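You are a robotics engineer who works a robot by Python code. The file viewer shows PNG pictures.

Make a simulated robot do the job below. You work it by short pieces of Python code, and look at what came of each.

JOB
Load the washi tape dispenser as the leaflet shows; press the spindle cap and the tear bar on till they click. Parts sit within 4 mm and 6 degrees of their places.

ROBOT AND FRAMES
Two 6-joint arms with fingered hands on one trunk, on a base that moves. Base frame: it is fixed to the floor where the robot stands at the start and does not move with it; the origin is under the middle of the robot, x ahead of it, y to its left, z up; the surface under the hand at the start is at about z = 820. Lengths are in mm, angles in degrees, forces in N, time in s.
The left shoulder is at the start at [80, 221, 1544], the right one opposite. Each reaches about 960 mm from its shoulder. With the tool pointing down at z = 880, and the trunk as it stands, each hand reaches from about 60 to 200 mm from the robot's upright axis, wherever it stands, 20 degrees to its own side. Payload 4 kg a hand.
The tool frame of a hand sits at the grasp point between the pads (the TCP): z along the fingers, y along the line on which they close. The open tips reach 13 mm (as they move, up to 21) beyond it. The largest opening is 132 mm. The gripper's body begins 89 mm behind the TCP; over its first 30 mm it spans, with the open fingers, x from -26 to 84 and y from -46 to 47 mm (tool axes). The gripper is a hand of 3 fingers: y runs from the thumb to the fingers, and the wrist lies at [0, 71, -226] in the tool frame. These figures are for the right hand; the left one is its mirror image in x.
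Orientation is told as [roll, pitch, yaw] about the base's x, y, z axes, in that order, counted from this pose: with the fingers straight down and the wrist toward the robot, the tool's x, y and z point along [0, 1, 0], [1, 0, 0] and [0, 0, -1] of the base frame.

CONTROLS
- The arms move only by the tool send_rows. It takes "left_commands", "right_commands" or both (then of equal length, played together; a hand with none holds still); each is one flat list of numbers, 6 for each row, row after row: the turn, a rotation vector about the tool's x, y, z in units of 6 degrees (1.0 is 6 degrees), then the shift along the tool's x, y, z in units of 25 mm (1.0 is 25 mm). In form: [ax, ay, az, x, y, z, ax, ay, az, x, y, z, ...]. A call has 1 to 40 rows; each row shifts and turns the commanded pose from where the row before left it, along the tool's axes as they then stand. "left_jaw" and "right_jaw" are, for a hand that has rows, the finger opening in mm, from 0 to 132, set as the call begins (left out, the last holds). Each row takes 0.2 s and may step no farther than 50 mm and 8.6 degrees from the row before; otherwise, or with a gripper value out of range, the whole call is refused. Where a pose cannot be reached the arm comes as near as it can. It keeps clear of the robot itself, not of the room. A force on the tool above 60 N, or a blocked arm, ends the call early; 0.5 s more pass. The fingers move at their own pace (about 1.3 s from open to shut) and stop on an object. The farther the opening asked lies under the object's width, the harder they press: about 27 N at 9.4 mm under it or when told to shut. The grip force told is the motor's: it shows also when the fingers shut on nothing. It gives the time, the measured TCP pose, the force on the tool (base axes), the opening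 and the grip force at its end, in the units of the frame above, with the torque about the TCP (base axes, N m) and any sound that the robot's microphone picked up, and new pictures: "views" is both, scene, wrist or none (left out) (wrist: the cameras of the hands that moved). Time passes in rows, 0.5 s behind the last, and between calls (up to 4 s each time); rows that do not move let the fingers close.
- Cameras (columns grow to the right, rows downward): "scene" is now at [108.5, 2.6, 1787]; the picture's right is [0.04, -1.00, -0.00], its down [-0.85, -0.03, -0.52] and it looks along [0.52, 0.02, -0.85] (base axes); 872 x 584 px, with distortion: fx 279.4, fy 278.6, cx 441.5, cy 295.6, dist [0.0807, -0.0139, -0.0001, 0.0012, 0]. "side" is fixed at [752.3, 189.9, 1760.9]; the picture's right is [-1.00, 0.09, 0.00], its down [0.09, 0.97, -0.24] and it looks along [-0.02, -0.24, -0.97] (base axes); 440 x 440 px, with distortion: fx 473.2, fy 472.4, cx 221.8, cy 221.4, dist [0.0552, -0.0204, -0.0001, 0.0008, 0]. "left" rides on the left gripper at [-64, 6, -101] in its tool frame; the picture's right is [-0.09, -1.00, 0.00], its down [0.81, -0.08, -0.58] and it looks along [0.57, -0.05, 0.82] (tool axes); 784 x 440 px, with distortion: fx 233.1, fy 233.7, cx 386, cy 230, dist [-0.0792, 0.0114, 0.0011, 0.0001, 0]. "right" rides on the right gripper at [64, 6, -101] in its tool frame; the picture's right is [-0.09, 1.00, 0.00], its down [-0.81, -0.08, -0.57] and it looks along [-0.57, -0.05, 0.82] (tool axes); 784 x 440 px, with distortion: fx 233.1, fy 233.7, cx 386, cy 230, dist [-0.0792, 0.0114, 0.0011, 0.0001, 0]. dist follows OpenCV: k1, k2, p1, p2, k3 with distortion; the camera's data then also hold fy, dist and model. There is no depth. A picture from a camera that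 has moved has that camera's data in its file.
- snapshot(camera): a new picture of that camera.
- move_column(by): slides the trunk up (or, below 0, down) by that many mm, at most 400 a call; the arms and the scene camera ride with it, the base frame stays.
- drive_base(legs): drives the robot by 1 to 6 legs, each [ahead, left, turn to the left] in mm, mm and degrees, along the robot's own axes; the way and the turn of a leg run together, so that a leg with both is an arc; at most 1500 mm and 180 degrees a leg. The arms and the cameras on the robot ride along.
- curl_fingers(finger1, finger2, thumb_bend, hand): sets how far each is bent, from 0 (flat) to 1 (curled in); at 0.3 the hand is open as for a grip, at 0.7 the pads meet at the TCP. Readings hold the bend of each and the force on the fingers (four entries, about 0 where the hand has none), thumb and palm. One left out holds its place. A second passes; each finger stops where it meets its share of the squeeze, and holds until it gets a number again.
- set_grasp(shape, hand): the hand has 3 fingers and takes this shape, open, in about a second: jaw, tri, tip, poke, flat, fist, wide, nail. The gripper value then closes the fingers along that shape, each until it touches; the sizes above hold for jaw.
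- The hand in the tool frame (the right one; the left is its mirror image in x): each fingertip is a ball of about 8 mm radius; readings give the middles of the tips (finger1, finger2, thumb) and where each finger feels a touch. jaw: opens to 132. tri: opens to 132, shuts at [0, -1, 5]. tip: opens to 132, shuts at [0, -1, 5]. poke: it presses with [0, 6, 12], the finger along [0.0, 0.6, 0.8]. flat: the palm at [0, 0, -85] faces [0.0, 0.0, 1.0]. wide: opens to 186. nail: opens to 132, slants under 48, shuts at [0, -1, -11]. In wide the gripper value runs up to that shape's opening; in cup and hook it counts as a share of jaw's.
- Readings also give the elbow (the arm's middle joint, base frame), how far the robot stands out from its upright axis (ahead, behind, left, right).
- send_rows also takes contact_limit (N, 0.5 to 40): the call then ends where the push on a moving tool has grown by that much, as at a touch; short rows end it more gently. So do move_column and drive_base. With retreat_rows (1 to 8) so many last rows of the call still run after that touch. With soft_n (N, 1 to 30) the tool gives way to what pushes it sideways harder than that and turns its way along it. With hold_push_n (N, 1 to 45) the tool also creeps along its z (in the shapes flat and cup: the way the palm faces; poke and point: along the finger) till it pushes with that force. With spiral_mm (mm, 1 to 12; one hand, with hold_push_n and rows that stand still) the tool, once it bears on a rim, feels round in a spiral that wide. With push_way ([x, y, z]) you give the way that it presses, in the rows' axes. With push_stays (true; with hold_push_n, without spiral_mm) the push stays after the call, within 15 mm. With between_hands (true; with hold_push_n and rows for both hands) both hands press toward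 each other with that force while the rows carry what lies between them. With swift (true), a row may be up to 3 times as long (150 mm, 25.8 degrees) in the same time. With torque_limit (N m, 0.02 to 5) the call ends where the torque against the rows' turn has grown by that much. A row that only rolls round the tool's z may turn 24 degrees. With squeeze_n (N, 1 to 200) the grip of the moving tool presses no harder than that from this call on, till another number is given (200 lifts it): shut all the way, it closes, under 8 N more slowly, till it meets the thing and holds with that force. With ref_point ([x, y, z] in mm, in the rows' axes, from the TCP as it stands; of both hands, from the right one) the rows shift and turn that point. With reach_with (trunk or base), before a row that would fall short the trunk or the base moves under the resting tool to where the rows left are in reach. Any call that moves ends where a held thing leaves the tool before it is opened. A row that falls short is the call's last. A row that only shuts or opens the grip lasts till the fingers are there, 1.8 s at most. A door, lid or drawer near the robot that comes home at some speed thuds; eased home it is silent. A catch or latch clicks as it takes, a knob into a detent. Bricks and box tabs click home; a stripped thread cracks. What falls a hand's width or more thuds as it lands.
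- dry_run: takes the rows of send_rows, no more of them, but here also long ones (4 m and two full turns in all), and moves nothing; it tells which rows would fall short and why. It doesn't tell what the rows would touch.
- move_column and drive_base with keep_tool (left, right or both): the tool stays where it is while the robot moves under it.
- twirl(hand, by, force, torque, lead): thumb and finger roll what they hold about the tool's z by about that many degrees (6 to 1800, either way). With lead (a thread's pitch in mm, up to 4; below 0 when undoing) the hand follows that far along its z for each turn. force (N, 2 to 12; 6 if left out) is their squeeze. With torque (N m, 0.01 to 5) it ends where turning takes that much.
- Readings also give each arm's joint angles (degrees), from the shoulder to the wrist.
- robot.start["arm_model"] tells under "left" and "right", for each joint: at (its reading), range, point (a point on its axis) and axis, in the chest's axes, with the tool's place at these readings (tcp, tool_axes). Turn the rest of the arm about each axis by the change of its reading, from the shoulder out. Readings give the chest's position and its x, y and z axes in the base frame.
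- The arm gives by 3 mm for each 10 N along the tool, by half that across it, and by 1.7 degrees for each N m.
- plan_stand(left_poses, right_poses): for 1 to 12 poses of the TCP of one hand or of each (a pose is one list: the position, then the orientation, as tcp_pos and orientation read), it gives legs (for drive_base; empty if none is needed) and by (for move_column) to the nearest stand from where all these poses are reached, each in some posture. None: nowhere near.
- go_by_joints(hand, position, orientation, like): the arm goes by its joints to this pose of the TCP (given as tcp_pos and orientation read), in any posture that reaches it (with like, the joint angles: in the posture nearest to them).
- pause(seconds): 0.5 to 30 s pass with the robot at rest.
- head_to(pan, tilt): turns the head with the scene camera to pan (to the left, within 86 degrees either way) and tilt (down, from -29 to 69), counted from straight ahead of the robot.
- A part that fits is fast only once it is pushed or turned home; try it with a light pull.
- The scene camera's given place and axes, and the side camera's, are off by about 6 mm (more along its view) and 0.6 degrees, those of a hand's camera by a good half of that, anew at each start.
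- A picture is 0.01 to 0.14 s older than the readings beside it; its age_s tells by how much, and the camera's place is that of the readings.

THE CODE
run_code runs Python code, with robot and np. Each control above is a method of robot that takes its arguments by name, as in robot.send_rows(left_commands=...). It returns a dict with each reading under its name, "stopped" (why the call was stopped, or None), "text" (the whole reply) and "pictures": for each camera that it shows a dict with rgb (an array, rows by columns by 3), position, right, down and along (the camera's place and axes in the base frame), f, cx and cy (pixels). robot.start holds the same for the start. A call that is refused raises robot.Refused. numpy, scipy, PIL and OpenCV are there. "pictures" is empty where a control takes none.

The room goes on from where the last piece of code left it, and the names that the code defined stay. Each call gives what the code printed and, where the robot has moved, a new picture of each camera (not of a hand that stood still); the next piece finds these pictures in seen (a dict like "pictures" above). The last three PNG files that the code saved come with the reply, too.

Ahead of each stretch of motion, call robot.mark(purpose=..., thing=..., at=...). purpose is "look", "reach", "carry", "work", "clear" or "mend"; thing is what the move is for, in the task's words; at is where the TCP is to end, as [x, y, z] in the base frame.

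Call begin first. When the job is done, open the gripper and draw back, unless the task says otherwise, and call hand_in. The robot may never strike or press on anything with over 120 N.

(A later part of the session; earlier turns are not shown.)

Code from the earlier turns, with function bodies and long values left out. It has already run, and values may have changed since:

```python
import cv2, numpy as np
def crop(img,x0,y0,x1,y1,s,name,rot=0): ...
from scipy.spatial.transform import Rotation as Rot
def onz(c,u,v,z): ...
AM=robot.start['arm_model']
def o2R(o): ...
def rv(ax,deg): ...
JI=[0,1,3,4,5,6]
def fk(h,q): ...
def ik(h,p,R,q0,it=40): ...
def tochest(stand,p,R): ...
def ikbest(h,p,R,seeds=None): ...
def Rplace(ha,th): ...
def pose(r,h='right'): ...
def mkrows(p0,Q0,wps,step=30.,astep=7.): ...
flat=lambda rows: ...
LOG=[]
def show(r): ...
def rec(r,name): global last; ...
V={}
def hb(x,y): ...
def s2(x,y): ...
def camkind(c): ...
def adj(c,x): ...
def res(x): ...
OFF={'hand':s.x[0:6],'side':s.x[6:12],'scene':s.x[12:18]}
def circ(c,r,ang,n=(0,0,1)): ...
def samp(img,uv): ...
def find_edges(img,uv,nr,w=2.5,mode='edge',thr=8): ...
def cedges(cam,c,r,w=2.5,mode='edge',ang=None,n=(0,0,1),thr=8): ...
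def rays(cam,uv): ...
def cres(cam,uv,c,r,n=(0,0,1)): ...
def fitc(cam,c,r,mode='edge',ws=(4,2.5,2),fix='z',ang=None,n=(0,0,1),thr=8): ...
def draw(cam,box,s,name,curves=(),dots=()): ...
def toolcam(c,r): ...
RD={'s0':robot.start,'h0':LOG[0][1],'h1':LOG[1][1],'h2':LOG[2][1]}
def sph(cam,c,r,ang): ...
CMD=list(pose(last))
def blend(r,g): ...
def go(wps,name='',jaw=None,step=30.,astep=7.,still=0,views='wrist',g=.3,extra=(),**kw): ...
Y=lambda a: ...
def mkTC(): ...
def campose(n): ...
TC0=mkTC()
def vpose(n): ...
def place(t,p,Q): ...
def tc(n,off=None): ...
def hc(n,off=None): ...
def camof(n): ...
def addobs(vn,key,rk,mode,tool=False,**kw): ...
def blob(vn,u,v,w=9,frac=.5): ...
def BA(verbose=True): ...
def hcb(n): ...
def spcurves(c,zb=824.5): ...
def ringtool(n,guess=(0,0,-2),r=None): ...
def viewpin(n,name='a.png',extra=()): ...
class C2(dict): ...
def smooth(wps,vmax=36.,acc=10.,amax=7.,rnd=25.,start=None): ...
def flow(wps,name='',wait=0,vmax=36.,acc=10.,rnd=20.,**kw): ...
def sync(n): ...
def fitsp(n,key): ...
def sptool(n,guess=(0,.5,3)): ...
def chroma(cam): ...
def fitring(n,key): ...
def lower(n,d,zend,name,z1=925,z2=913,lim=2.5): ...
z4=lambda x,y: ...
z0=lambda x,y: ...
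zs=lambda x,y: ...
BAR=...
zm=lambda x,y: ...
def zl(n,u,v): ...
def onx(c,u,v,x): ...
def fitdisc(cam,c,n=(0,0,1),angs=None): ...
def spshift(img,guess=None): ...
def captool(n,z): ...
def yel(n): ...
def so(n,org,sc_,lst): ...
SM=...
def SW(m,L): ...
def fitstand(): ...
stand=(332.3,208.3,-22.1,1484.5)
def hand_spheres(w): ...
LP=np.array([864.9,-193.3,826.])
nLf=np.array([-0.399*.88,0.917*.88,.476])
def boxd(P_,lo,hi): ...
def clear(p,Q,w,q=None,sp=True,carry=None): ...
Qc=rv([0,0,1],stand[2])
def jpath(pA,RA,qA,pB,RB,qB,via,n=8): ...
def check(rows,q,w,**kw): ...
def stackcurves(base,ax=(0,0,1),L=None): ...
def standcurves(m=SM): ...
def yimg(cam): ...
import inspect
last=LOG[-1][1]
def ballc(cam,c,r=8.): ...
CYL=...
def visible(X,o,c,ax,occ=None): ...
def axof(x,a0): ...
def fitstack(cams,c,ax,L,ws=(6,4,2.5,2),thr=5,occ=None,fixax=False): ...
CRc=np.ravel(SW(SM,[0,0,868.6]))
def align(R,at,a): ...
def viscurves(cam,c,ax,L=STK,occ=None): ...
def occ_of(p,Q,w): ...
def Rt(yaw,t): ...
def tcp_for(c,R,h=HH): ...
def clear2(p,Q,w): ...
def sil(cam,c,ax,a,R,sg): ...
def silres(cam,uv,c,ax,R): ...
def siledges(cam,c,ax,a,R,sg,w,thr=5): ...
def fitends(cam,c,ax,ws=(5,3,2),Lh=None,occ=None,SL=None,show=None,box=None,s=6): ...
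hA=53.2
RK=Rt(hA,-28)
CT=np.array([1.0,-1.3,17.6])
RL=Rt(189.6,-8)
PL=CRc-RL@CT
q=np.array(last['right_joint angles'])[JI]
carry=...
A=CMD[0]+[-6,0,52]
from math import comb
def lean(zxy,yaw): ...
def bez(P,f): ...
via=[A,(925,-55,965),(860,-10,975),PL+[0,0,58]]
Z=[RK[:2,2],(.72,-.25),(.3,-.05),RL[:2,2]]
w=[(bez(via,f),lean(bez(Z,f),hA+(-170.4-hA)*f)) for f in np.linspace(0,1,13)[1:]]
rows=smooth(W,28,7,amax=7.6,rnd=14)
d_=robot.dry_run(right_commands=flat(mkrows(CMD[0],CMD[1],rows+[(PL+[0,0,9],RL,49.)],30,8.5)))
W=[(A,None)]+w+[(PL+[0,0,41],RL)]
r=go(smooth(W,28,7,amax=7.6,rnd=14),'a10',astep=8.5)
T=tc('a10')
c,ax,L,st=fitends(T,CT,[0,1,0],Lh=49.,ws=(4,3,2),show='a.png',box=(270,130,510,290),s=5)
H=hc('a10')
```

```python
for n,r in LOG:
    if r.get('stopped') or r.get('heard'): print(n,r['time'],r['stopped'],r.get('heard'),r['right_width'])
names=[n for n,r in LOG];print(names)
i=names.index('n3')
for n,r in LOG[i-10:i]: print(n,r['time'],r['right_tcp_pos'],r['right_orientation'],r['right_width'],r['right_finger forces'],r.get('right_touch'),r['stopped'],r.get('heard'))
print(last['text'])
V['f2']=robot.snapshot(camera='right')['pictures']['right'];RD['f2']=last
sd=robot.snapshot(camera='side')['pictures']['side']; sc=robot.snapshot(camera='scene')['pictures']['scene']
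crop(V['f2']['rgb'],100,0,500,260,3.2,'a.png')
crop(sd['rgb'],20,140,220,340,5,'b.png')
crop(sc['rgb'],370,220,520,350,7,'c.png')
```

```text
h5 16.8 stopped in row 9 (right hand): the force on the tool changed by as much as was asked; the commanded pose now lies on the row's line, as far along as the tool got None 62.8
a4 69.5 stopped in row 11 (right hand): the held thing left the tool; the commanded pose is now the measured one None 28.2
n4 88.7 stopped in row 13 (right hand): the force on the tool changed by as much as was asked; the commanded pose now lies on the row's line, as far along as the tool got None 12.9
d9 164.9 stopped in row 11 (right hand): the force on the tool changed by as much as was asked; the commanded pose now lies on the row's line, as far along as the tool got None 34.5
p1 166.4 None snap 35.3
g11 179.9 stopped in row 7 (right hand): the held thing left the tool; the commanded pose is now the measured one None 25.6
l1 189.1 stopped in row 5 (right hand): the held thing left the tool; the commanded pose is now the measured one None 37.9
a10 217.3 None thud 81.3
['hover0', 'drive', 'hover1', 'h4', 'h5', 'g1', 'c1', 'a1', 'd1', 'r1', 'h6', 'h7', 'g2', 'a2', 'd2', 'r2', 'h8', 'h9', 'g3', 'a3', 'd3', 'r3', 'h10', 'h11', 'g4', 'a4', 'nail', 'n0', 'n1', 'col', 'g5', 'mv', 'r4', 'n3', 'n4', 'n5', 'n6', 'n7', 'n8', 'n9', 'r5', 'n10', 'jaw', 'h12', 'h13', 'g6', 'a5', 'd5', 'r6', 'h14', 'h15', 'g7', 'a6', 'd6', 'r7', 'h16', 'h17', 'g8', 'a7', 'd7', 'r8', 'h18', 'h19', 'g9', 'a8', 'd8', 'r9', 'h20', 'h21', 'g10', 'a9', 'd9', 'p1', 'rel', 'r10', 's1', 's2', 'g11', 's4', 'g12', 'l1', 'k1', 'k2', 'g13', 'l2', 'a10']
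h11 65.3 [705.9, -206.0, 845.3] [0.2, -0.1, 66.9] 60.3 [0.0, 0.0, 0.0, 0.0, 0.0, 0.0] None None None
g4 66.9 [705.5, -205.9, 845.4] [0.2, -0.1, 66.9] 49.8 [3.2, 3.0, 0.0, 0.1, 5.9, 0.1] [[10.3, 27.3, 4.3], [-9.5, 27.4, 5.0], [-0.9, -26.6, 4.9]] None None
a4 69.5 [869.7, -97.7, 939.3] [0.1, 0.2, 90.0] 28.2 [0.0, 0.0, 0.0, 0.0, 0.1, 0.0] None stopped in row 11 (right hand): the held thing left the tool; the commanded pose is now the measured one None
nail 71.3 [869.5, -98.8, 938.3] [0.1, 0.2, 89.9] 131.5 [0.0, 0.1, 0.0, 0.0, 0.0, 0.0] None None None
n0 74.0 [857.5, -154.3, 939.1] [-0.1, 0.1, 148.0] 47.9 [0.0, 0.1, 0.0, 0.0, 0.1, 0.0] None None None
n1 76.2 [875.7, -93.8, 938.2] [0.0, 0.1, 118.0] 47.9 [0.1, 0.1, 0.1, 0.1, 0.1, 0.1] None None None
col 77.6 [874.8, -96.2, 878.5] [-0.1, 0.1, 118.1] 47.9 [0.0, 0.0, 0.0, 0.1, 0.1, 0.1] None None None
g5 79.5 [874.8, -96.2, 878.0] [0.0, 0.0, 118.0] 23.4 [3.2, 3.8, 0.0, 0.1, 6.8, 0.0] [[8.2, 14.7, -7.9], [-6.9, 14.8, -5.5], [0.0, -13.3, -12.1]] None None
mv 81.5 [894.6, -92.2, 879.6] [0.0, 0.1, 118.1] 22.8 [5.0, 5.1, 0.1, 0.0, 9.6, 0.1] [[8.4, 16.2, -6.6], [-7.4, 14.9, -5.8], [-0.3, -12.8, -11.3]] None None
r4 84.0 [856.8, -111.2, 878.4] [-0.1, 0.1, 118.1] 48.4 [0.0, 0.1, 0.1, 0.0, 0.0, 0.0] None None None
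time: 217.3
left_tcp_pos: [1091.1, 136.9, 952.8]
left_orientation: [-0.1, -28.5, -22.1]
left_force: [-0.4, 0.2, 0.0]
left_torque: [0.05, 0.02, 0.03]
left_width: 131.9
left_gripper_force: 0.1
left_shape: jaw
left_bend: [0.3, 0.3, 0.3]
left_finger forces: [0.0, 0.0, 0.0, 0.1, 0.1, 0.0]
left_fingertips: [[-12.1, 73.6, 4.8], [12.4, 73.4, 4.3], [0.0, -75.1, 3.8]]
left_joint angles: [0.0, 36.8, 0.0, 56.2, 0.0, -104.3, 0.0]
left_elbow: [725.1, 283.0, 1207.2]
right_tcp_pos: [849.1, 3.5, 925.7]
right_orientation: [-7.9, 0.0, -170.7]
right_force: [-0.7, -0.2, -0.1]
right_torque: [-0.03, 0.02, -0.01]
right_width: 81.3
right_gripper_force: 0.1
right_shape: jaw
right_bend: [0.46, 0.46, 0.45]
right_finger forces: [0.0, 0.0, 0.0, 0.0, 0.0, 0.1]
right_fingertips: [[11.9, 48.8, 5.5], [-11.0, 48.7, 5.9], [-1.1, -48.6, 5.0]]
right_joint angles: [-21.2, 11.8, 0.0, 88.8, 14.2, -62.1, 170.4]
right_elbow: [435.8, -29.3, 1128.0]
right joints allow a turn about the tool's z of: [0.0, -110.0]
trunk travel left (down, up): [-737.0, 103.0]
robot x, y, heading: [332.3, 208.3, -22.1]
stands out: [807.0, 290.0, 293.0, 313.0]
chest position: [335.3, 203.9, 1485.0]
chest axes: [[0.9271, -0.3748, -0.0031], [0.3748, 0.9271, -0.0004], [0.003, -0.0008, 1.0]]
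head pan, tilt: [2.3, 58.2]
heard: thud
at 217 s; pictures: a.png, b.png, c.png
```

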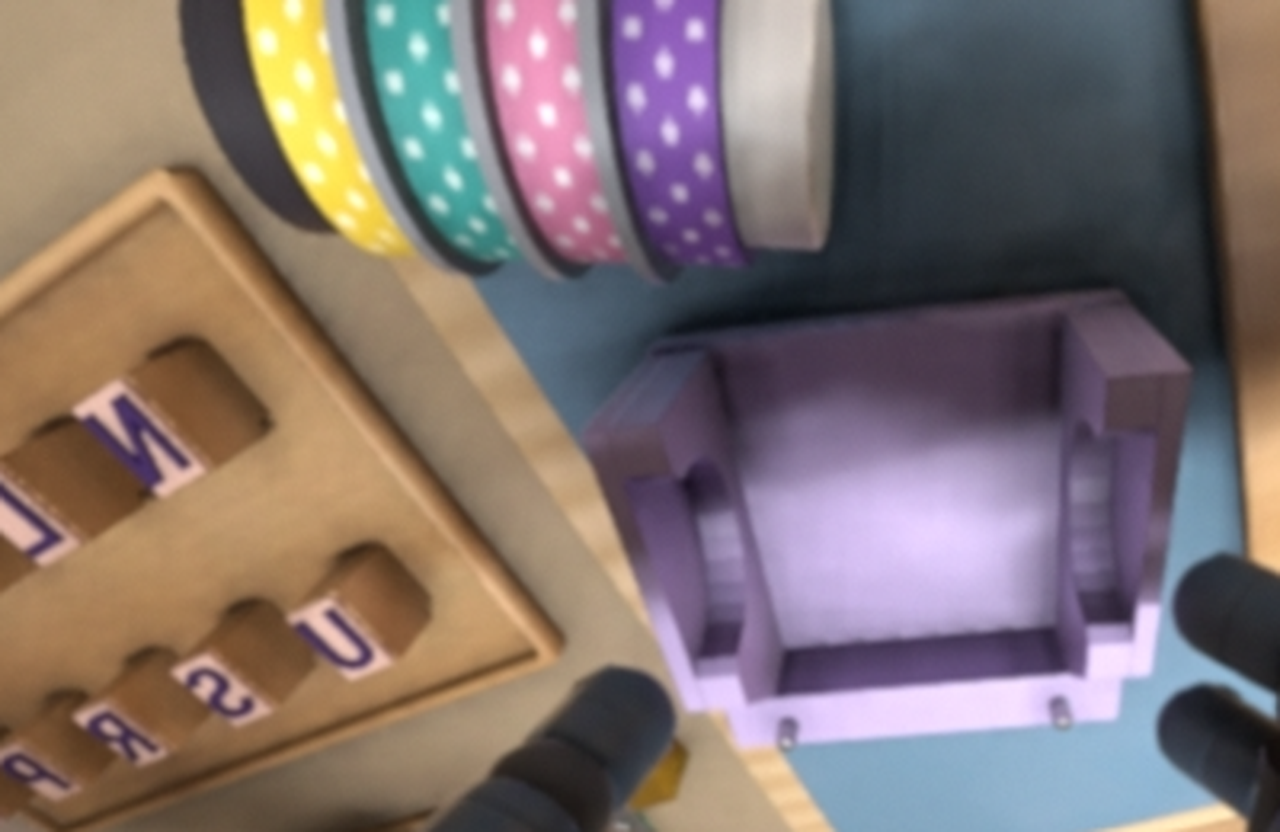

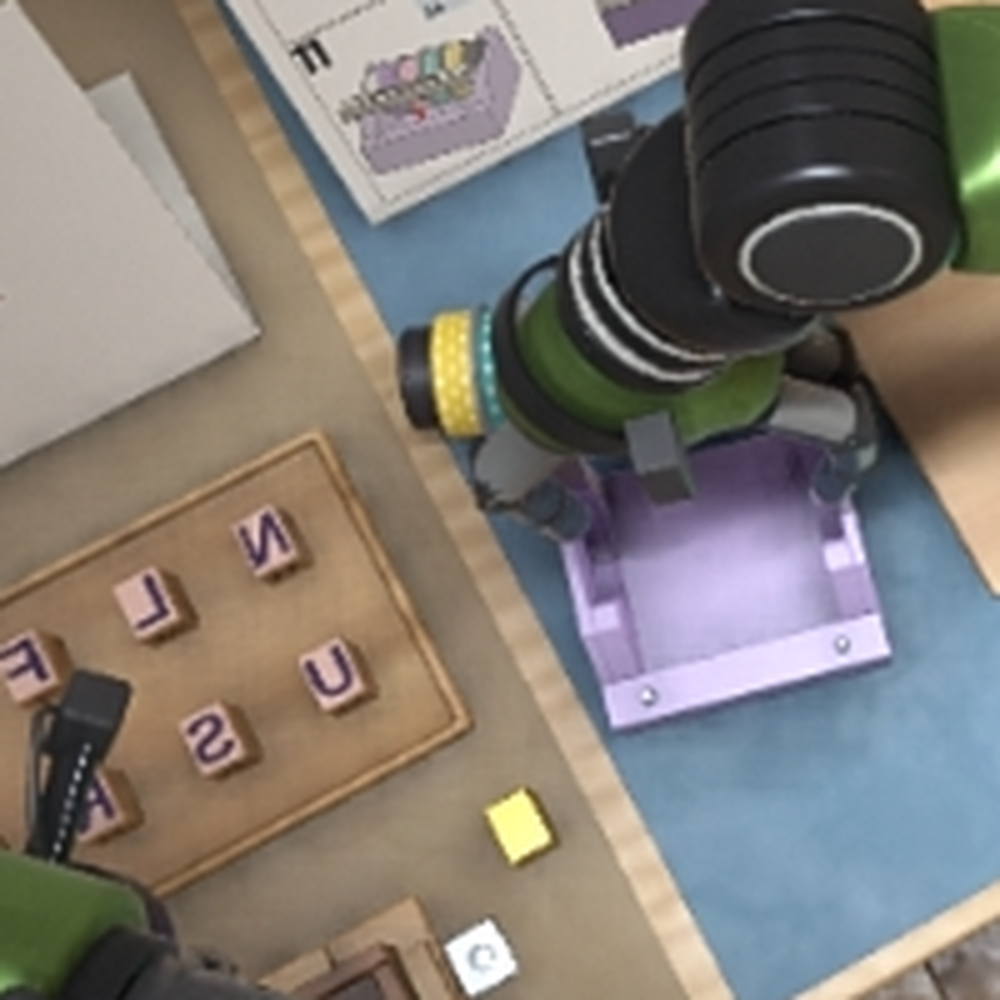

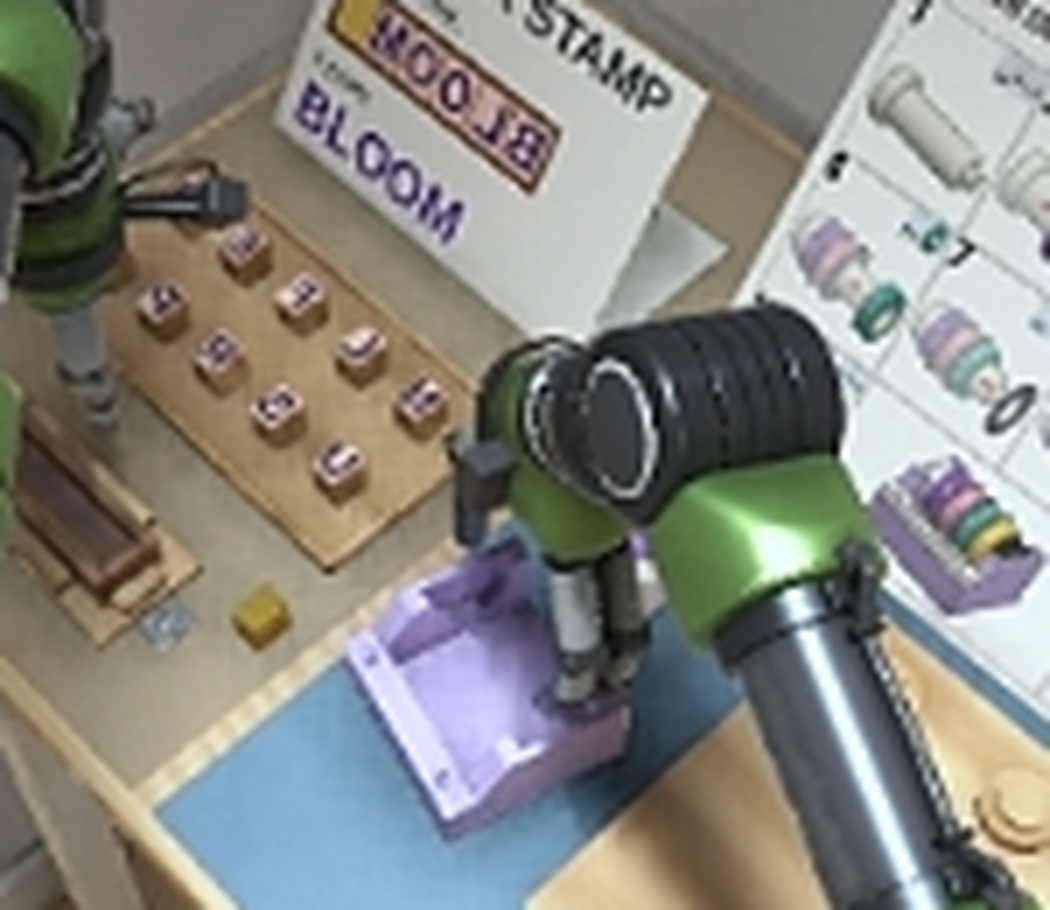

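```python
H=hc('f2');S_=adj(sd,OFF['side'])
cp=onz(S_,20+410/5,140+378/5,850.);print(cp)
p1=onz(H,100+832/3.2,100/3.2,855.);print(p1)
LM=[(-48.3,20.5),(-34.2,24.7),(-34.2,21),(-19.3,28),(-16.3,28),(-1.5,28),(1.5,28),(16.3,28),(19.3,28),(34.2,24.7),(48.5,20.5),(-19.3,24.7),(-1.5,24.7),(16.3,24.7)]
best=None
for h_ in (-4,0,4,8):
  for dx in (-3,0,3):
    a0=np.array([np.cos(np.radians(h_)),np.sin(np.radians(h_)),0]);c0=cp-a0*(49+dx)
    c,ax,E,st=fitstack([H],c0,a0,LM,ws=(6,4,2.5,2))
    if best is None or st[0]>best[2][0]: best=(c,ax,st)
c,ax,st=best;print(c,ax,np.degrees(np.arctan2(ax[1],ax[0])),st)
draw(H,(140,0,380,110),5,'a.png',[],viscurves(H,c,ax,LM))
draw(S_,(85,185,155,245),14,'b.png',[],viscurves(S_,c,ax,LM))
```

```text
[967.09 -65.21 850.  ]
[868.   -69.05 855.  ]
[918.18 -67.04 851.88] [ 1.    0.01 -0.01] 0.38411884919096284 (np.int64(173), 256, np.float64(0.29059170152616876))
at 217 s; pictures: a.png, b.png
```

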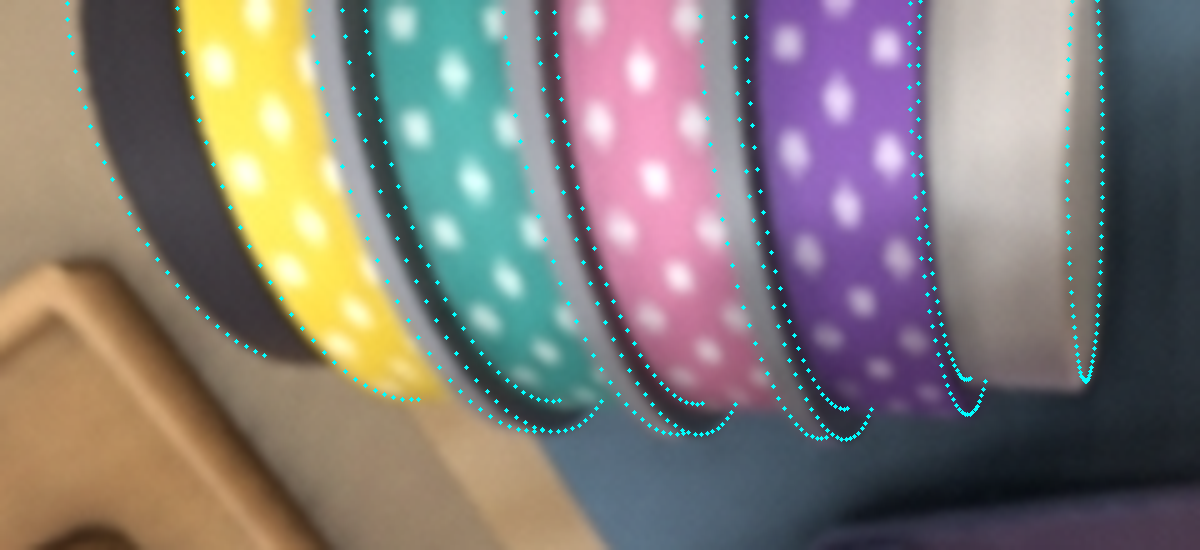

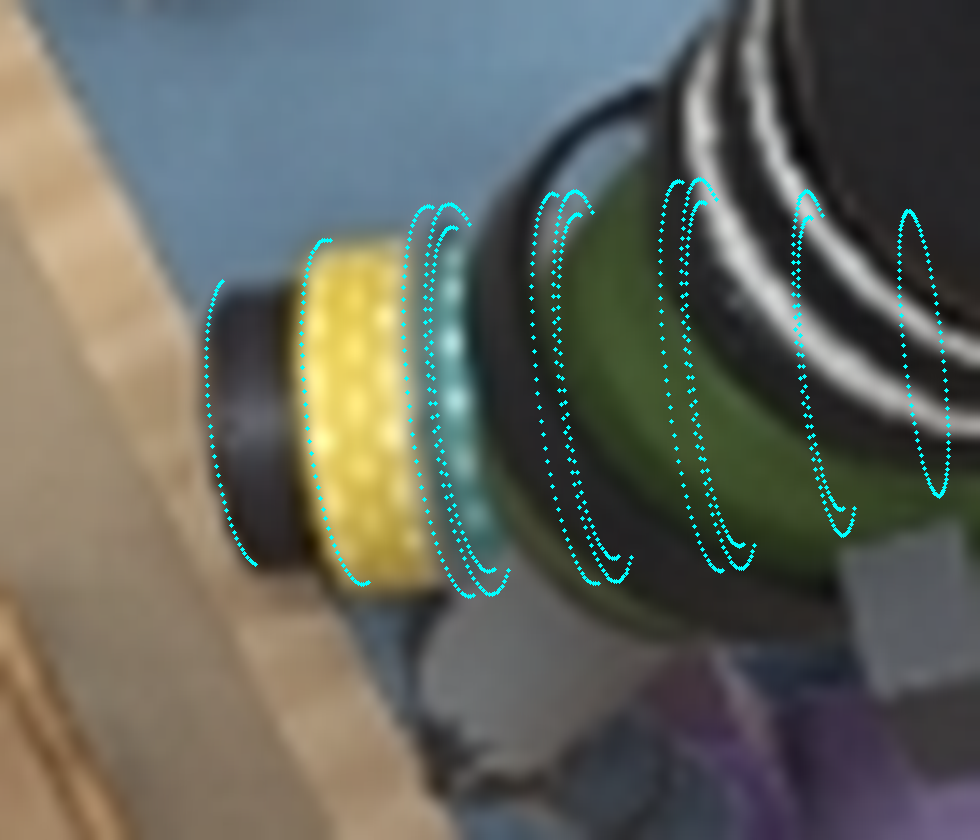

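```python
SC=np.array([918.6,-67.0,850.3]);hA=0.6
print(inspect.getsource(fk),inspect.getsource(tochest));print(np.array(AM['left']['range'])[JI])
ql=np.array(last['left_joint angles'])[JI]
x,Qx,_,_=fk('left',ql);pl=np.array(last['left_tcp_pos']);Ql=o2R(last['left_orientation']);print(x,tochest(stand,pl,Ql)[0])
for t in (-30,-20,-10,0,10,20,30):
    R=Rt(180+hA,t);P=tcp_for(SC,R,10);b=[ik('left',*tochest(stand,P-R[:,2]*d_,R),[-20,25,55,-30,-60,130]) for d_ in (0,45)]
    print('L pick flange',t,np.round(R[:,2],2),[(np.round(x[0]),x[1],round(x[2].min())) for x in b])
for t in (-20,-10,0,10,20):
    R=Rt(9.6,t);P=tcp_for(CRc+[0,0,10],R,10);b=[ik('left',*tochest(stand,P+[0,0,d_],R),[-10,30,45,-30,-100,-50]) for d_ in (0,35,50)]
    print('L place flange',t,np.round(R[:,2],2),[(np.round(x[0]),x[1],round(x[2].min())) for x in b])
for t in (-40,-30,-20):
    R=Rt(hA,t);P=tcp_for(SC,R,10);b=[ik('left',*tochest(stand,P-R[:,2]*d_,R),[-10,30,45,-30,-100,-50]) for d_ in (0,45)]
    print('L pick cap',t,np.round(R[:,2],2),[(np.round(x[0]),x[1],round(x[2].min())) for x in b],clear(P,R,118,sp=False))
R=Rt(189.6,0);P=tcp_for(CRc+[0,0,10],R,10);print('L place cap',ik('left',*tochest(stand,P,R),[-20,25,55,30,-60,130]))
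```

```text
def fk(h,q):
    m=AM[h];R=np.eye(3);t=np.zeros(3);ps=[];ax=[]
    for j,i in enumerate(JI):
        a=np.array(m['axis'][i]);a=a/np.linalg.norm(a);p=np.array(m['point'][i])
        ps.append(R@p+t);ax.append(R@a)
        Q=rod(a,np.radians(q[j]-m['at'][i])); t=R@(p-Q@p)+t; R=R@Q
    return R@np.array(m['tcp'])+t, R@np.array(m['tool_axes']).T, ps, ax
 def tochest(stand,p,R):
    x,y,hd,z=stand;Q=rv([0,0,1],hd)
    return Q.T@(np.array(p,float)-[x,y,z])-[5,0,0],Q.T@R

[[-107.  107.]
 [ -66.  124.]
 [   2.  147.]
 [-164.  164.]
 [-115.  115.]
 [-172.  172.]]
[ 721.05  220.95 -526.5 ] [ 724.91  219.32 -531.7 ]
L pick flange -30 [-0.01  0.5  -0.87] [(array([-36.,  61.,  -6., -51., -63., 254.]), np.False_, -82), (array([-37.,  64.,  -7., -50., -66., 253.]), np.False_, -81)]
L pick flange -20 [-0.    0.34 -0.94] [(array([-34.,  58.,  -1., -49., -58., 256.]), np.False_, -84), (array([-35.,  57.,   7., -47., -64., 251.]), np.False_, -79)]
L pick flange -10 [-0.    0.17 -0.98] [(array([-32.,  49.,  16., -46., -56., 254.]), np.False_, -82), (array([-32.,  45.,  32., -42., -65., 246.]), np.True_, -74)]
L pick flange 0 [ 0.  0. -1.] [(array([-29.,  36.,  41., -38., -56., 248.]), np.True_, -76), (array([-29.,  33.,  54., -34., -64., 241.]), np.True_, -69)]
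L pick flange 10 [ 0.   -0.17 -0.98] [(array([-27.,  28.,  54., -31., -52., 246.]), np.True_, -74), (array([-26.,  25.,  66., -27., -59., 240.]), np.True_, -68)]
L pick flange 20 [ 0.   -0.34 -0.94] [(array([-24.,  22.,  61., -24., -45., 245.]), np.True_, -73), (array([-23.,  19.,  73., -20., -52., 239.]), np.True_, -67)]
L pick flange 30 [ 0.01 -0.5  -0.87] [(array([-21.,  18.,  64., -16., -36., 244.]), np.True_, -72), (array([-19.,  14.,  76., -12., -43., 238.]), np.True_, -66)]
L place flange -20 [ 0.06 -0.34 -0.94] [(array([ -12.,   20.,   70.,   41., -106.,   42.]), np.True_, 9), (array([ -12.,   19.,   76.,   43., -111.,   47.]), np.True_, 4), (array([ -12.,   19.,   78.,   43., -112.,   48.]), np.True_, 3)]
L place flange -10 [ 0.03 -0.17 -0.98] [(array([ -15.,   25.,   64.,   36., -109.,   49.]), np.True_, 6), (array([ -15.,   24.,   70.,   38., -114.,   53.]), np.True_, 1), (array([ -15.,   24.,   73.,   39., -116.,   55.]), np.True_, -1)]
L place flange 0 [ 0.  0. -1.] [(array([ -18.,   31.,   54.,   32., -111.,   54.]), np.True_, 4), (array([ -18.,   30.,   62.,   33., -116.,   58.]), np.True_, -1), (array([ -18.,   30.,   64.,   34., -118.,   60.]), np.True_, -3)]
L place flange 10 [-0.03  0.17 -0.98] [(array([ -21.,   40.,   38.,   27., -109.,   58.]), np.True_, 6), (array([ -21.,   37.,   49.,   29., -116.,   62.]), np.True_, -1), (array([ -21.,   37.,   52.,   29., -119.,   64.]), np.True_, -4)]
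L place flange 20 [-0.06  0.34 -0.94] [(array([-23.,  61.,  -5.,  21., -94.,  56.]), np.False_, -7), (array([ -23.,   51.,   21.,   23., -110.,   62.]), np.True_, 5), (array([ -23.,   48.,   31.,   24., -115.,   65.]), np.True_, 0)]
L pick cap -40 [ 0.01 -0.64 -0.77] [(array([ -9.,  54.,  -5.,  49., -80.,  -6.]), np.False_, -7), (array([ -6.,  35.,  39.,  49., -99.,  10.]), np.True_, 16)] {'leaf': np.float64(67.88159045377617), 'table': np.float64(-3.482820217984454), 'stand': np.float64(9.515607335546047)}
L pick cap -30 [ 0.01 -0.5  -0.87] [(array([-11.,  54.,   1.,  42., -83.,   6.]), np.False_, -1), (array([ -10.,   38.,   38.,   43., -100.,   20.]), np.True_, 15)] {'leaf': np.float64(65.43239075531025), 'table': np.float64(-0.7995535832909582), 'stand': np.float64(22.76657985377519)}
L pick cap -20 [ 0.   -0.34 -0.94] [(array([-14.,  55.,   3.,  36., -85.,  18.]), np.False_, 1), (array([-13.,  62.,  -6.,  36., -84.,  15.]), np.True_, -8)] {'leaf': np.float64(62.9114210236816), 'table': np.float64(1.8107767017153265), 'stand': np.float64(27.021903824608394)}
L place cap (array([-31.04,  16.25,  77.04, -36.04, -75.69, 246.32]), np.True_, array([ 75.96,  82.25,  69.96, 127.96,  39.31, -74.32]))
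at 217 s; pictures: none, as the robot has not moved
```

```python
print(BAR); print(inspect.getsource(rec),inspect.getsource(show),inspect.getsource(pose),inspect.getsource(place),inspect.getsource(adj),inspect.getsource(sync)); print(OFF)
print({k:v for k,v in TC0.items() if k!='rgb'})
for dz in (0,25,40,55):
    st2=(stand[0],stand[1],stand[2],stand[3]+dz);print('dz',dz)
    for t in (0,10):
        R=Rt(180+hA,t);P=tcp_for(SC,R,10);b=[ik('left',*tochest(st2,P-R[:,2]*d_,R),[-27,28,54,-31,-52,-114]) for d_ in (0,45)]
        print(' L pick',t,[(np.round(x[0]),bool(x[1]),round(x[2].min())) for x in b])
    R=Rt(9.6,0);P=tcp_for(CRc+[0,0,10],R,10);b=[ik('left',*tochest(st2,P+[0,0,d_],R),[-10,30,45,30,-100,50]) for d_ in (0,32,48)]
    print(' L place',[(np.round(x[0]),bool(x[1]),round(x[2].min())) for x in b])
    for y1,y2 in [(111,99.6),(-69,-80.4)]:
        print(' R bar',y1,[(round(x[0]),np.round(x[1]) if x[1] is not None else None) for x in [ikbest('right',*tochest(st2,p_,Y(y_))) for p_,y_ in [((634,-182,844),y1),((634,-182,900),y1),((840.7,65.8,868),y2),((840.7,65.8,910),y2)]]])
```

```text
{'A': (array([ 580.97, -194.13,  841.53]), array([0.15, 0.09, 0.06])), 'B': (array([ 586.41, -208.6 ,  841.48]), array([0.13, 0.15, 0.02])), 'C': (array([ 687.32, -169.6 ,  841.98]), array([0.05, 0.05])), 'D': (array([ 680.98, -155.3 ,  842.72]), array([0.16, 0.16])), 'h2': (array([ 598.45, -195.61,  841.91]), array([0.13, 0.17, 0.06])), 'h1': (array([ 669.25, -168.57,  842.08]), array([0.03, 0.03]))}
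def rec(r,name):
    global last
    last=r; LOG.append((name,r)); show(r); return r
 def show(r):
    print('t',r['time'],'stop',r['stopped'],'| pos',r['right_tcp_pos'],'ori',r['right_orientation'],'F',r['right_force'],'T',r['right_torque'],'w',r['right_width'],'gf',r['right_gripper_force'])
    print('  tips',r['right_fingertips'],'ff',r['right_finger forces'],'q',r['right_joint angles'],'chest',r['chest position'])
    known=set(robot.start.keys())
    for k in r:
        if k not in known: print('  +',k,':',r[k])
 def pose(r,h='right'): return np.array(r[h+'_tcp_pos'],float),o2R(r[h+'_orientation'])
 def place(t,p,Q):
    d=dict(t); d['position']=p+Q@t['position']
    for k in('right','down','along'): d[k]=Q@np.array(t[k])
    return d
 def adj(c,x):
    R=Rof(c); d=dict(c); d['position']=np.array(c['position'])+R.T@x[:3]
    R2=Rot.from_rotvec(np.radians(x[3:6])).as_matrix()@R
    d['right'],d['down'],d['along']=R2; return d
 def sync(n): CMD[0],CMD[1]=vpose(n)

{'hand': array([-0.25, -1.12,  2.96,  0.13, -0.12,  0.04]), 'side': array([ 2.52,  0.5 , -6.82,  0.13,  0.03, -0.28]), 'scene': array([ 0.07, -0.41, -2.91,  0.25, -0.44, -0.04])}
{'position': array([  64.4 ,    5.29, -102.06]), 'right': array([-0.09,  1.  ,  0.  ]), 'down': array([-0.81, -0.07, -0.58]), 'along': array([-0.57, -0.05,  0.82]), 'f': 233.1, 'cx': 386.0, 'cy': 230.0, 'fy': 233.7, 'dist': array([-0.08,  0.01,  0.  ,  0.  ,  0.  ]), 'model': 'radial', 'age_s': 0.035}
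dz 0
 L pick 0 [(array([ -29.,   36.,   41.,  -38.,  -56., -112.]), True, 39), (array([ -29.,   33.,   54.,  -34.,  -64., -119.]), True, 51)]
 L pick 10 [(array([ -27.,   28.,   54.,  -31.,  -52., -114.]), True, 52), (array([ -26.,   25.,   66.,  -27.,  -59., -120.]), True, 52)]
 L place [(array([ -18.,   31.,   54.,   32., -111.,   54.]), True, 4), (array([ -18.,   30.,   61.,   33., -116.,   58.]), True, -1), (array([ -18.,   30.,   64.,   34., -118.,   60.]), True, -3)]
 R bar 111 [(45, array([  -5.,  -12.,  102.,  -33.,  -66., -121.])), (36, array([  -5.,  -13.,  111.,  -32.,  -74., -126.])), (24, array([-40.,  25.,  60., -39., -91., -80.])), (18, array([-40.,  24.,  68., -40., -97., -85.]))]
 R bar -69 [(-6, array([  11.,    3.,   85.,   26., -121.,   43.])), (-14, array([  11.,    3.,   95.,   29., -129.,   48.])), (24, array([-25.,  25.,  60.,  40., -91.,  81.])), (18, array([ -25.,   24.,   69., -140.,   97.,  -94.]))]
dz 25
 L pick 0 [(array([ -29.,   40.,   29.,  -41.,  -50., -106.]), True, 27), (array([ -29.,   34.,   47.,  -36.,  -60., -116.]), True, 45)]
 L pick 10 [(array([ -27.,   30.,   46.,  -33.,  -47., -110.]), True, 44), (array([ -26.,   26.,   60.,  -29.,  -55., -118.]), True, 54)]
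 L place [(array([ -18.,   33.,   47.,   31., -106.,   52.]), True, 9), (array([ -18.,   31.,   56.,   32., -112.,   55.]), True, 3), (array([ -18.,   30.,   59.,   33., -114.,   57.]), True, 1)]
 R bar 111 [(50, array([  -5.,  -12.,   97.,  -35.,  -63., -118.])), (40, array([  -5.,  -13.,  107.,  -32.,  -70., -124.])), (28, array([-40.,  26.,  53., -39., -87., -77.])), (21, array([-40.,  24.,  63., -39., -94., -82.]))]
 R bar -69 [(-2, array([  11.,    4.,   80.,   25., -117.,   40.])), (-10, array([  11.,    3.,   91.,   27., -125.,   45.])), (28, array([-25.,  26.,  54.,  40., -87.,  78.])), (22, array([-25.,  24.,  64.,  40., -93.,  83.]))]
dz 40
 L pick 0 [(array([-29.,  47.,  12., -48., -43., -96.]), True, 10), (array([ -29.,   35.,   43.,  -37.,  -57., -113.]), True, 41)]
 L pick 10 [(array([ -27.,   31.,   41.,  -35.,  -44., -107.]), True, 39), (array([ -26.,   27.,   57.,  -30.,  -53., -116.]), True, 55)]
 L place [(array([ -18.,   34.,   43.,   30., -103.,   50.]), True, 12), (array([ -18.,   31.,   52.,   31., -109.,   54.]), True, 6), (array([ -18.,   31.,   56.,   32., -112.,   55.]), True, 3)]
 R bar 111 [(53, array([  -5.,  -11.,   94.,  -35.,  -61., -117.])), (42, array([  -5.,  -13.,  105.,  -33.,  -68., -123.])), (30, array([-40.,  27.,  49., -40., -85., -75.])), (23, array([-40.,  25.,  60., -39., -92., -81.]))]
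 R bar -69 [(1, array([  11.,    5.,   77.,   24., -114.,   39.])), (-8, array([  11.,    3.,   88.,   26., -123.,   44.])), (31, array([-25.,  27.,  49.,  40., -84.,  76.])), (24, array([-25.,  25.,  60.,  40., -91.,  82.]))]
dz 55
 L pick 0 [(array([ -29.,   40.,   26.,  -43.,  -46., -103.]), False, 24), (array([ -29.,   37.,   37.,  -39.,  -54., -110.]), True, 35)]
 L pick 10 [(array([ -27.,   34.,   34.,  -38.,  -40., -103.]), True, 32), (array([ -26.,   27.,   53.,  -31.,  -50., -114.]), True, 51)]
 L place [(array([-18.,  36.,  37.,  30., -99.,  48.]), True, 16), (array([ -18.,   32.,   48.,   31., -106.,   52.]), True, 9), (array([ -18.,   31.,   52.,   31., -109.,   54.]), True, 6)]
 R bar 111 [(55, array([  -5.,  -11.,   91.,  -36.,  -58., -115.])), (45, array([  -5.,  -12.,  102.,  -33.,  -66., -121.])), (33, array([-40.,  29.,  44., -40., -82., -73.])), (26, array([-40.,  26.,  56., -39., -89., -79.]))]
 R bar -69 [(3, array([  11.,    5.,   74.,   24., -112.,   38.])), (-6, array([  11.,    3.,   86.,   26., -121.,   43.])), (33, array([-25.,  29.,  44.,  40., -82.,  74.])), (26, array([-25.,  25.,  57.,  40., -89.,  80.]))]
at 217 s; pictures: none, as the robot has not moved
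```

```python
RK=Rt(180+hA,10);GK=SC-RK[:,2]*(10+5.3)
robot.mark(purpose='mend',thing='loaded spindle',at=GK.tolist())
r=rec(robot.move_column(by=50),'col2')
print(r['left_tcp_pos'],r['left_orientation'],r['left_joint angles'])
stand=(stand[0],stand[1],stand[2],r['chest position'][2])
CMD[0]=CMD[0]+np.array([0,0,50.]);print(CMD[0]-pose(r)[0]);blend(r,.5)
CL=list(pose(r,'left'))
def jpathh(h,pA,RA,qA,pB,RB,qB,via,n=10):
    qa=ik(h,*tochest(stand,pA,RA),qA)[0];qb=ik(h,*tochest(stand,pB,RB),qB)[0]
    P=[pA]+list(via)+[pB]
    return [(bez(P,f),RB if f==1 else Qc@fk(h,qa+f*(qb-qa))[1]) for f in np.linspace(0,1,n+1)[1:]],qa,qb
def spheres(h,w):
    S=hand_spheres(w).copy()
    if h=='left': S[:,0]*=-1
    return S
def clr(h,p,Q,w,carry=None,sp=True):
    S=spheres(h,w)
    if carry is not None: S=np.vstack([S,carry])
    X=p+S[:,:3]@Q.T;r_=S[:,3];L=(X-[SM['x0'],SM['y0'],0])@rv([0,0,1],SM['th'])
    o={'leaf':((X-LP)@nLf-r_).min(),'z':(X[:,2]-r_).min(),'stand':min((boxd(L,lo,hi)-r_).min() for lo,hi in [((40,-34,820),(55,42,880.3)),((-55,-34,820),(-40,42,880.3)),((-55,50,820),(55,68,866))])}
    if sp:
        aK=np.array([np.cos(np.radians(hA)),np.sin(np.radians(hA)),0]);P=X-SC;a=P@aK;rr=np.linalg.norm(P-a[:,None]*aK,axis=1)
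        o['sp']=min((np.hypot(np.maximum(np.maximum(lo-a,a-hi),0),np.maximum(rr-R,0))-r_).min() for lo,hi,R in CYL)
    o['xmax']=(X[:,0]+r_).max()
    return {k:round(v) for k,v in o.items()}
BC=np.array([633.9,-182.1,844.]);RB=Y(111)
qr=np.array(r['right_joint angles'])[JI];ql=np.array(r['left_joint angles'])[JI]
wr,qa,qb=jpathh('right',CMD[0],CMD[1],qr,BC+[0,0,40],RB,[-5,-12,102,-33,-66,-121],[(700,-60,960),(640,-170,940)],14);print(qa,qb)
rowsR=smooth(wr,36,12,amax=8.3,rnd=12)
wl,qa,qb=jpathh('left',CL[0],CL[1],ql,GK-RK[:,2]*55,RK,[-26,27,53,-31,-50,-114],[(1020,70,990),(925,-40,975)]);print(qa,qb)
rowsL=smooth(wl+[(GK-RK[:,2]*26,RK)],32,9,amax=7.5,rnd=15,start=CL)
print(len(rowsR),len(rowsL))
n=max(len(rowsR),len(rowsL));rowsL=[(CL[0],CL[1],49.)]*(n-len(rowsL))+rowsL
a,b=qr,ql
for i in range(n):
    a,ok1,m1=ik('right',*tochest(stand,*rowsR[i][:2]),a);b,ok2,m2=ik('left',*tochest(stand,*rowsL[i][:2]),b)
    S1,S2=spheres('right',80),spheres('left',118);X1=rowsR[i][0]+S1[:,:3]@rowsR[i][1].T;X2=rowsL[i][0]+S2[:,:3]@rowsL[i][1].T
    dd=(np.linalg.norm(X1[:,None]-X2[None],axis=2)-S1[:,3][:,None]-S2[:,3]).min()
    print(i,'R',np.round(rowsR[i][0]),ok1,round(m1.min()),list(clr('right',*rowsR[i][:2],80).values())[:3],'L',np.round(rowsL[i][0]),ok2,round(m2.min()),clr('left',*rowsL[i][:2],118),round(dd))
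```

```text
t 218.6 stop None | pos [849.0, 4.5, 976.1] ori [-7.9, 0.0, -170.7] F [0.1, 0.4, -0.1] T [0.01, -0.01, -0.01] w 81.3 gf 0.1
  tips [[11.9, 48.8, 5.5], [-11.0, 48.7, 5.9], [-1.1, -48.6, 5.0]] ff [0.1, 0.1, 0.0, 0.0, 0.1, 0.1] q [-21.2, 11.9, 0.0, 88.8, 14.2, -62.1, 170.4] chest [336.7, 204.0, 1534.0]
[1090.4, 137.1, 1003.7] [0.1, -28.5, -22.0] [0.1, 36.8, 0.0, 56.3, 0.0, -104.4, 0.0]
[ 0.47 -0.04  0.63]
[-20.67  12.37  87.62  14.81 -62.11 169.67] [  -4.62  -12.17   99.91  -33.78  -64.71 -120.1 ]
[  -0.21   37.88   53.75   -0.03 -103.34    0.37] [ -26.06   26.23   57.51  -29.57  -53.1  -116.11]
39 25
0 R [845.   3. 976.] True 4 [194, 961, 81] L [1090.  137. 1004.] True 12 {'leaf': 231, 'z': 959, 'stand': 183, 'sp': 234, 'xmax': 1160} 122
1 R [838.  -1. 975.] True 8 [200, 961, 81] L [1090.  137. 1004.] True 12 {'leaf': 231, 'z': 959, 'stand': 183, 'sp': 234, 'xmax': 1160} 127
2 R [826.  -7. 974.] True 13 [211, 960, 81] L [1090.  137. 1004.] True 12 {'leaf': 231, 'z': 959, 'stand': 183, 'sp': 234, 'xmax': 1160} 137
3 R [815. -12. 972.] True 19 [212, 957, 82] L [1090.  137. 1004.] True 12 {'leaf': 231, 'z': 959, 'stand': 183, 'sp': 234, 'xmax': 1160} 149
4 R [804. -18. 971.] True 25 [208, 953, 80] L [1090.  137. 1004.] True 12 {'leaf': 231, 'z': 959, 'stand': 183, 'sp': 234, 'xmax': 1160} 163
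5 R [793. -24. 969.] True 30 [205, 950, 72] L [1090.  137. 1004.] True 12 {'leaf': 231, 'z': 959, 'stand': 183, 'sp': 234, 'xmax': 1160} 179
6 R [783. -30. 968.] True 36 [201, 945, 66] L [1090.  137. 1004.] True 12 {'leaf': 231, 'z': 959, 'stand': 183, 'sp': 234, 'xmax': 1160} 196
7 R [774. -36. 966.] True 42 [198, 941, 60] L [1090.  137. 1004.] True 12 {'leaf': 231, 'z': 959, 'stand': 183, 'sp': 234, 'xmax': 1160} 210
8 R [764. -43. 965.] True 45 [196, 936, 55] L [1090.  137. 1004.] True 12 {'leaf': 231, 'z': 959, 'stand': 183, 'sp': 234, 'xmax': 1160} 217
9 R [755. -49. 963.] True 44 [194, 930, 52] L [1090.  137. 1004.] True 12 {'leaf': 231, 'z': 959, 'stand': 183, 'sp': 234, 'xmax': 1160} 224
10 R [747. -55. 962.] True 43 [193, 925, 52] L [1090.  137. 1004.] True 12 {'leaf': 231, 'z': 959, 'stand': 183, 'sp': 234, 'xmax': 1160} 234
11 R [738. -62. 960.] True 43 [192, 920, 56] L [1090.  137. 1004.] True 12 {'leaf': 231, 'z': 959, 'stand': 183, 'sp': 234, 'xmax': 1160} 246
12 R [731. -68. 958.] True 42 [189, 915, 62] L [1090.  137. 1004.] True 12 {'leaf': 231, 'z': 959, 'stand': 183, 'sp': 234, 'xmax': 1160} 259
13 R [723. -75. 956.] True 42 [186, 910, 70] L [1090.  137. 1004.] True 12 {'leaf': 231, 'z': 959, 'stand': 183, 'sp': 234, 'xmax': 1160} 273
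14 R [716. -81. 954.] True 42 [184, 905, 79] L [1087.  134. 1003.] True 12 {'leaf': 228, 'z': 958, 'stand': 180, 'sp': 232, 'xmax': 1157} 283
15 R [709. -87. 952.] True 42 [182, 900, 89] L [1081.  128. 1002.] True 12 {'leaf': 224, 'z': 955, 'stand': 175, 'sp': 228, 'xmax': 1149} 289
16 R [702. -94. 950.] True 42 [180, 896, 101] L [1072.  119. 1000.] True 13 {'leaf': 218, 'z': 952, 'stand': 168, 'sp': 222, 'xmax': 1137} 291
17 R [ 696. -100.  948.] True 41 [175, 893, 113] L [1061.  108.  998.] True 14 {'leaf': 211, 'z': 948, 'stand': 160, 'sp': 214, 'xmax': 1121} 291
18 R [ 690. -106.  946.] True 40 [168, 889, 125] L [1050.   97.  996.] True 16 {'leaf': 205, 'z': 945, 'stand': 152, 'sp': 205, 'xmax': 1105} 293
19 R [ 685. -112.  944.] True 39 [161, 886, 137] L [1039.   85.  993.] True 17 {'leaf': 198, 'z': 942, 'stand': 144, 'sp': 194, 'xmax': 1088} 290
20 R [ 680. -118.  941.] True 38 [154, 884, 149] L [1028.   74.  991.] True 19 {'leaf': 193, 'z': 939, 'stand': 136, 'sp': 178, 'xmax': 1070} 282
21 R [ 675. -124.  939.] True 37 [147, 883, 152] L [1017.   62.  988.] True 22 {'leaf': 187, 'z': 937, 'stand': 129, 'sp': 164, 'xmax': 1052} 277
22 R [ 670. -129.  936.] True 36 [139, 882, 151] L [1007.   51.  986.] True 24 {'leaf': 181, 'z': 935, 'stand': 122, 'sp': 151, 'xmax': 1034} 272
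23 R [ 666. -134.  934.] True 36 [132, 881, 151] L [997.  40. 983.] True 26 {'leaf': 175, 'z': 933, 'stand': 116, 'sp': 139, 'xmax': 1026} 270
24 R [ 662. -140.  931.] True 37 [125, 881, 151] L [987.  29. 979.] True 28 {'leaf': 169, 'z': 931, 'stand': 111, 'sp': 128, 'xmax': 1021} 269
25 R [ 658. -145.  928.] True 37 [119, 881, 152] L [978.  18. 976.] True 31 {'leaf': 164, 'z': 930, 'stand': 107, 'sp': 119, 'xmax': 1016} 264
26 R [ 654. -149.  925.] True 38 [112, 881, 154] L [969.   8. 972.] True 33 {'leaf': 159, 'z': 928, 'stand': 103, 'sp': 111, 'xmax': 1011} 249
27 R [ 651. -154.  922.] True 38 [106, 882, 156] L [960.  -1. 968.] True 36 {'leaf': 155, 'z': 927, 'stand': 100, 'sp': 103, 'xmax': 1005} 236
28 R [ 648. -158.  919.] True 38 [101, 882, 159] L [953. -10. 964.] True 39 {'leaf': 151, 'z': 926, 'stand': 97, 'sp': 96, 'xmax': 1007} 225
29 R [ 646. -162.  915.] True 38 [95, 882, 161] L [946. -19. 960.] True 41 {'leaf': 149, 'z': 924, 'stand': 93, 'sp': 88, 'xmax': 1008} 216
30 R [ 643. -166.  912.] True 38 [90, 882, 162] L [940. -26. 955.] True 44 {'leaf': 146, 'z': 922, 'stand': 86, 'sp': 81, 'xmax': 1009} 209
31 R [ 641. -169.  908.] True 39 [85, 882, 164] L [934. -34. 950.] True 47 {'leaf': 144, 'z': 921, 'stand': 81, 'sp': 75, 'xmax': 1010} 205
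32 R [ 639. -172.  905.] True 39 [81, 882, 166] L [929. -40. 944.] True 50 {'leaf': 140, 'z': 919, 'stand': 76, 'sp': 67, 'xmax': 1010} 203
33 R [ 638. -175.  901.] True 40 [77, 881, 170] L [925. -45. 938.] True 53 {'leaf': 130, 'z': 916, 'stand': 66, 'sp': 59, 'xmax': 1009} 203
34 R [ 637. -177.  897.] True 41 [73, 879, 174] L [922. -49. 932.] True 56 {'leaf': 120, 'z': 913, 'stand': 56, 'sp': 51, 'xmax': 1008} 206
35 R [ 636. -179.  893.] True 43 [70, 877, 179] L [920. -52. 925.] True 57 {'leaf': 110, 'z': 910, 'stand': 46, 'sp': 45, 'xmax': 1007} 182
36 R [ 635. -181.  888.] True 45 [67, 874, 185] L [919. -55. 915.] True 54 {'leaf': 100, 'z': 900, 'stand': 37, 'sp': 36, 'xmax': 1005} 160
37 R [ 634. -182.  885.] True 46 [65, 872, 188] L [919. -58. 900.] True 49 {'leaf': 91, 'z': 884, 'stand': 31, 'sp': 23, 'xmax': 1005} 147
38 R [ 634. -182.  884.] True 47 [64, 870, 189] L [919. -60. 891.] True 46 {'leaf': 85, 'z': 875, 'stand': 29, 'sp': 16, 'xmax': 1005} 141
at 219 s; pictures: scene, right, left, side
```

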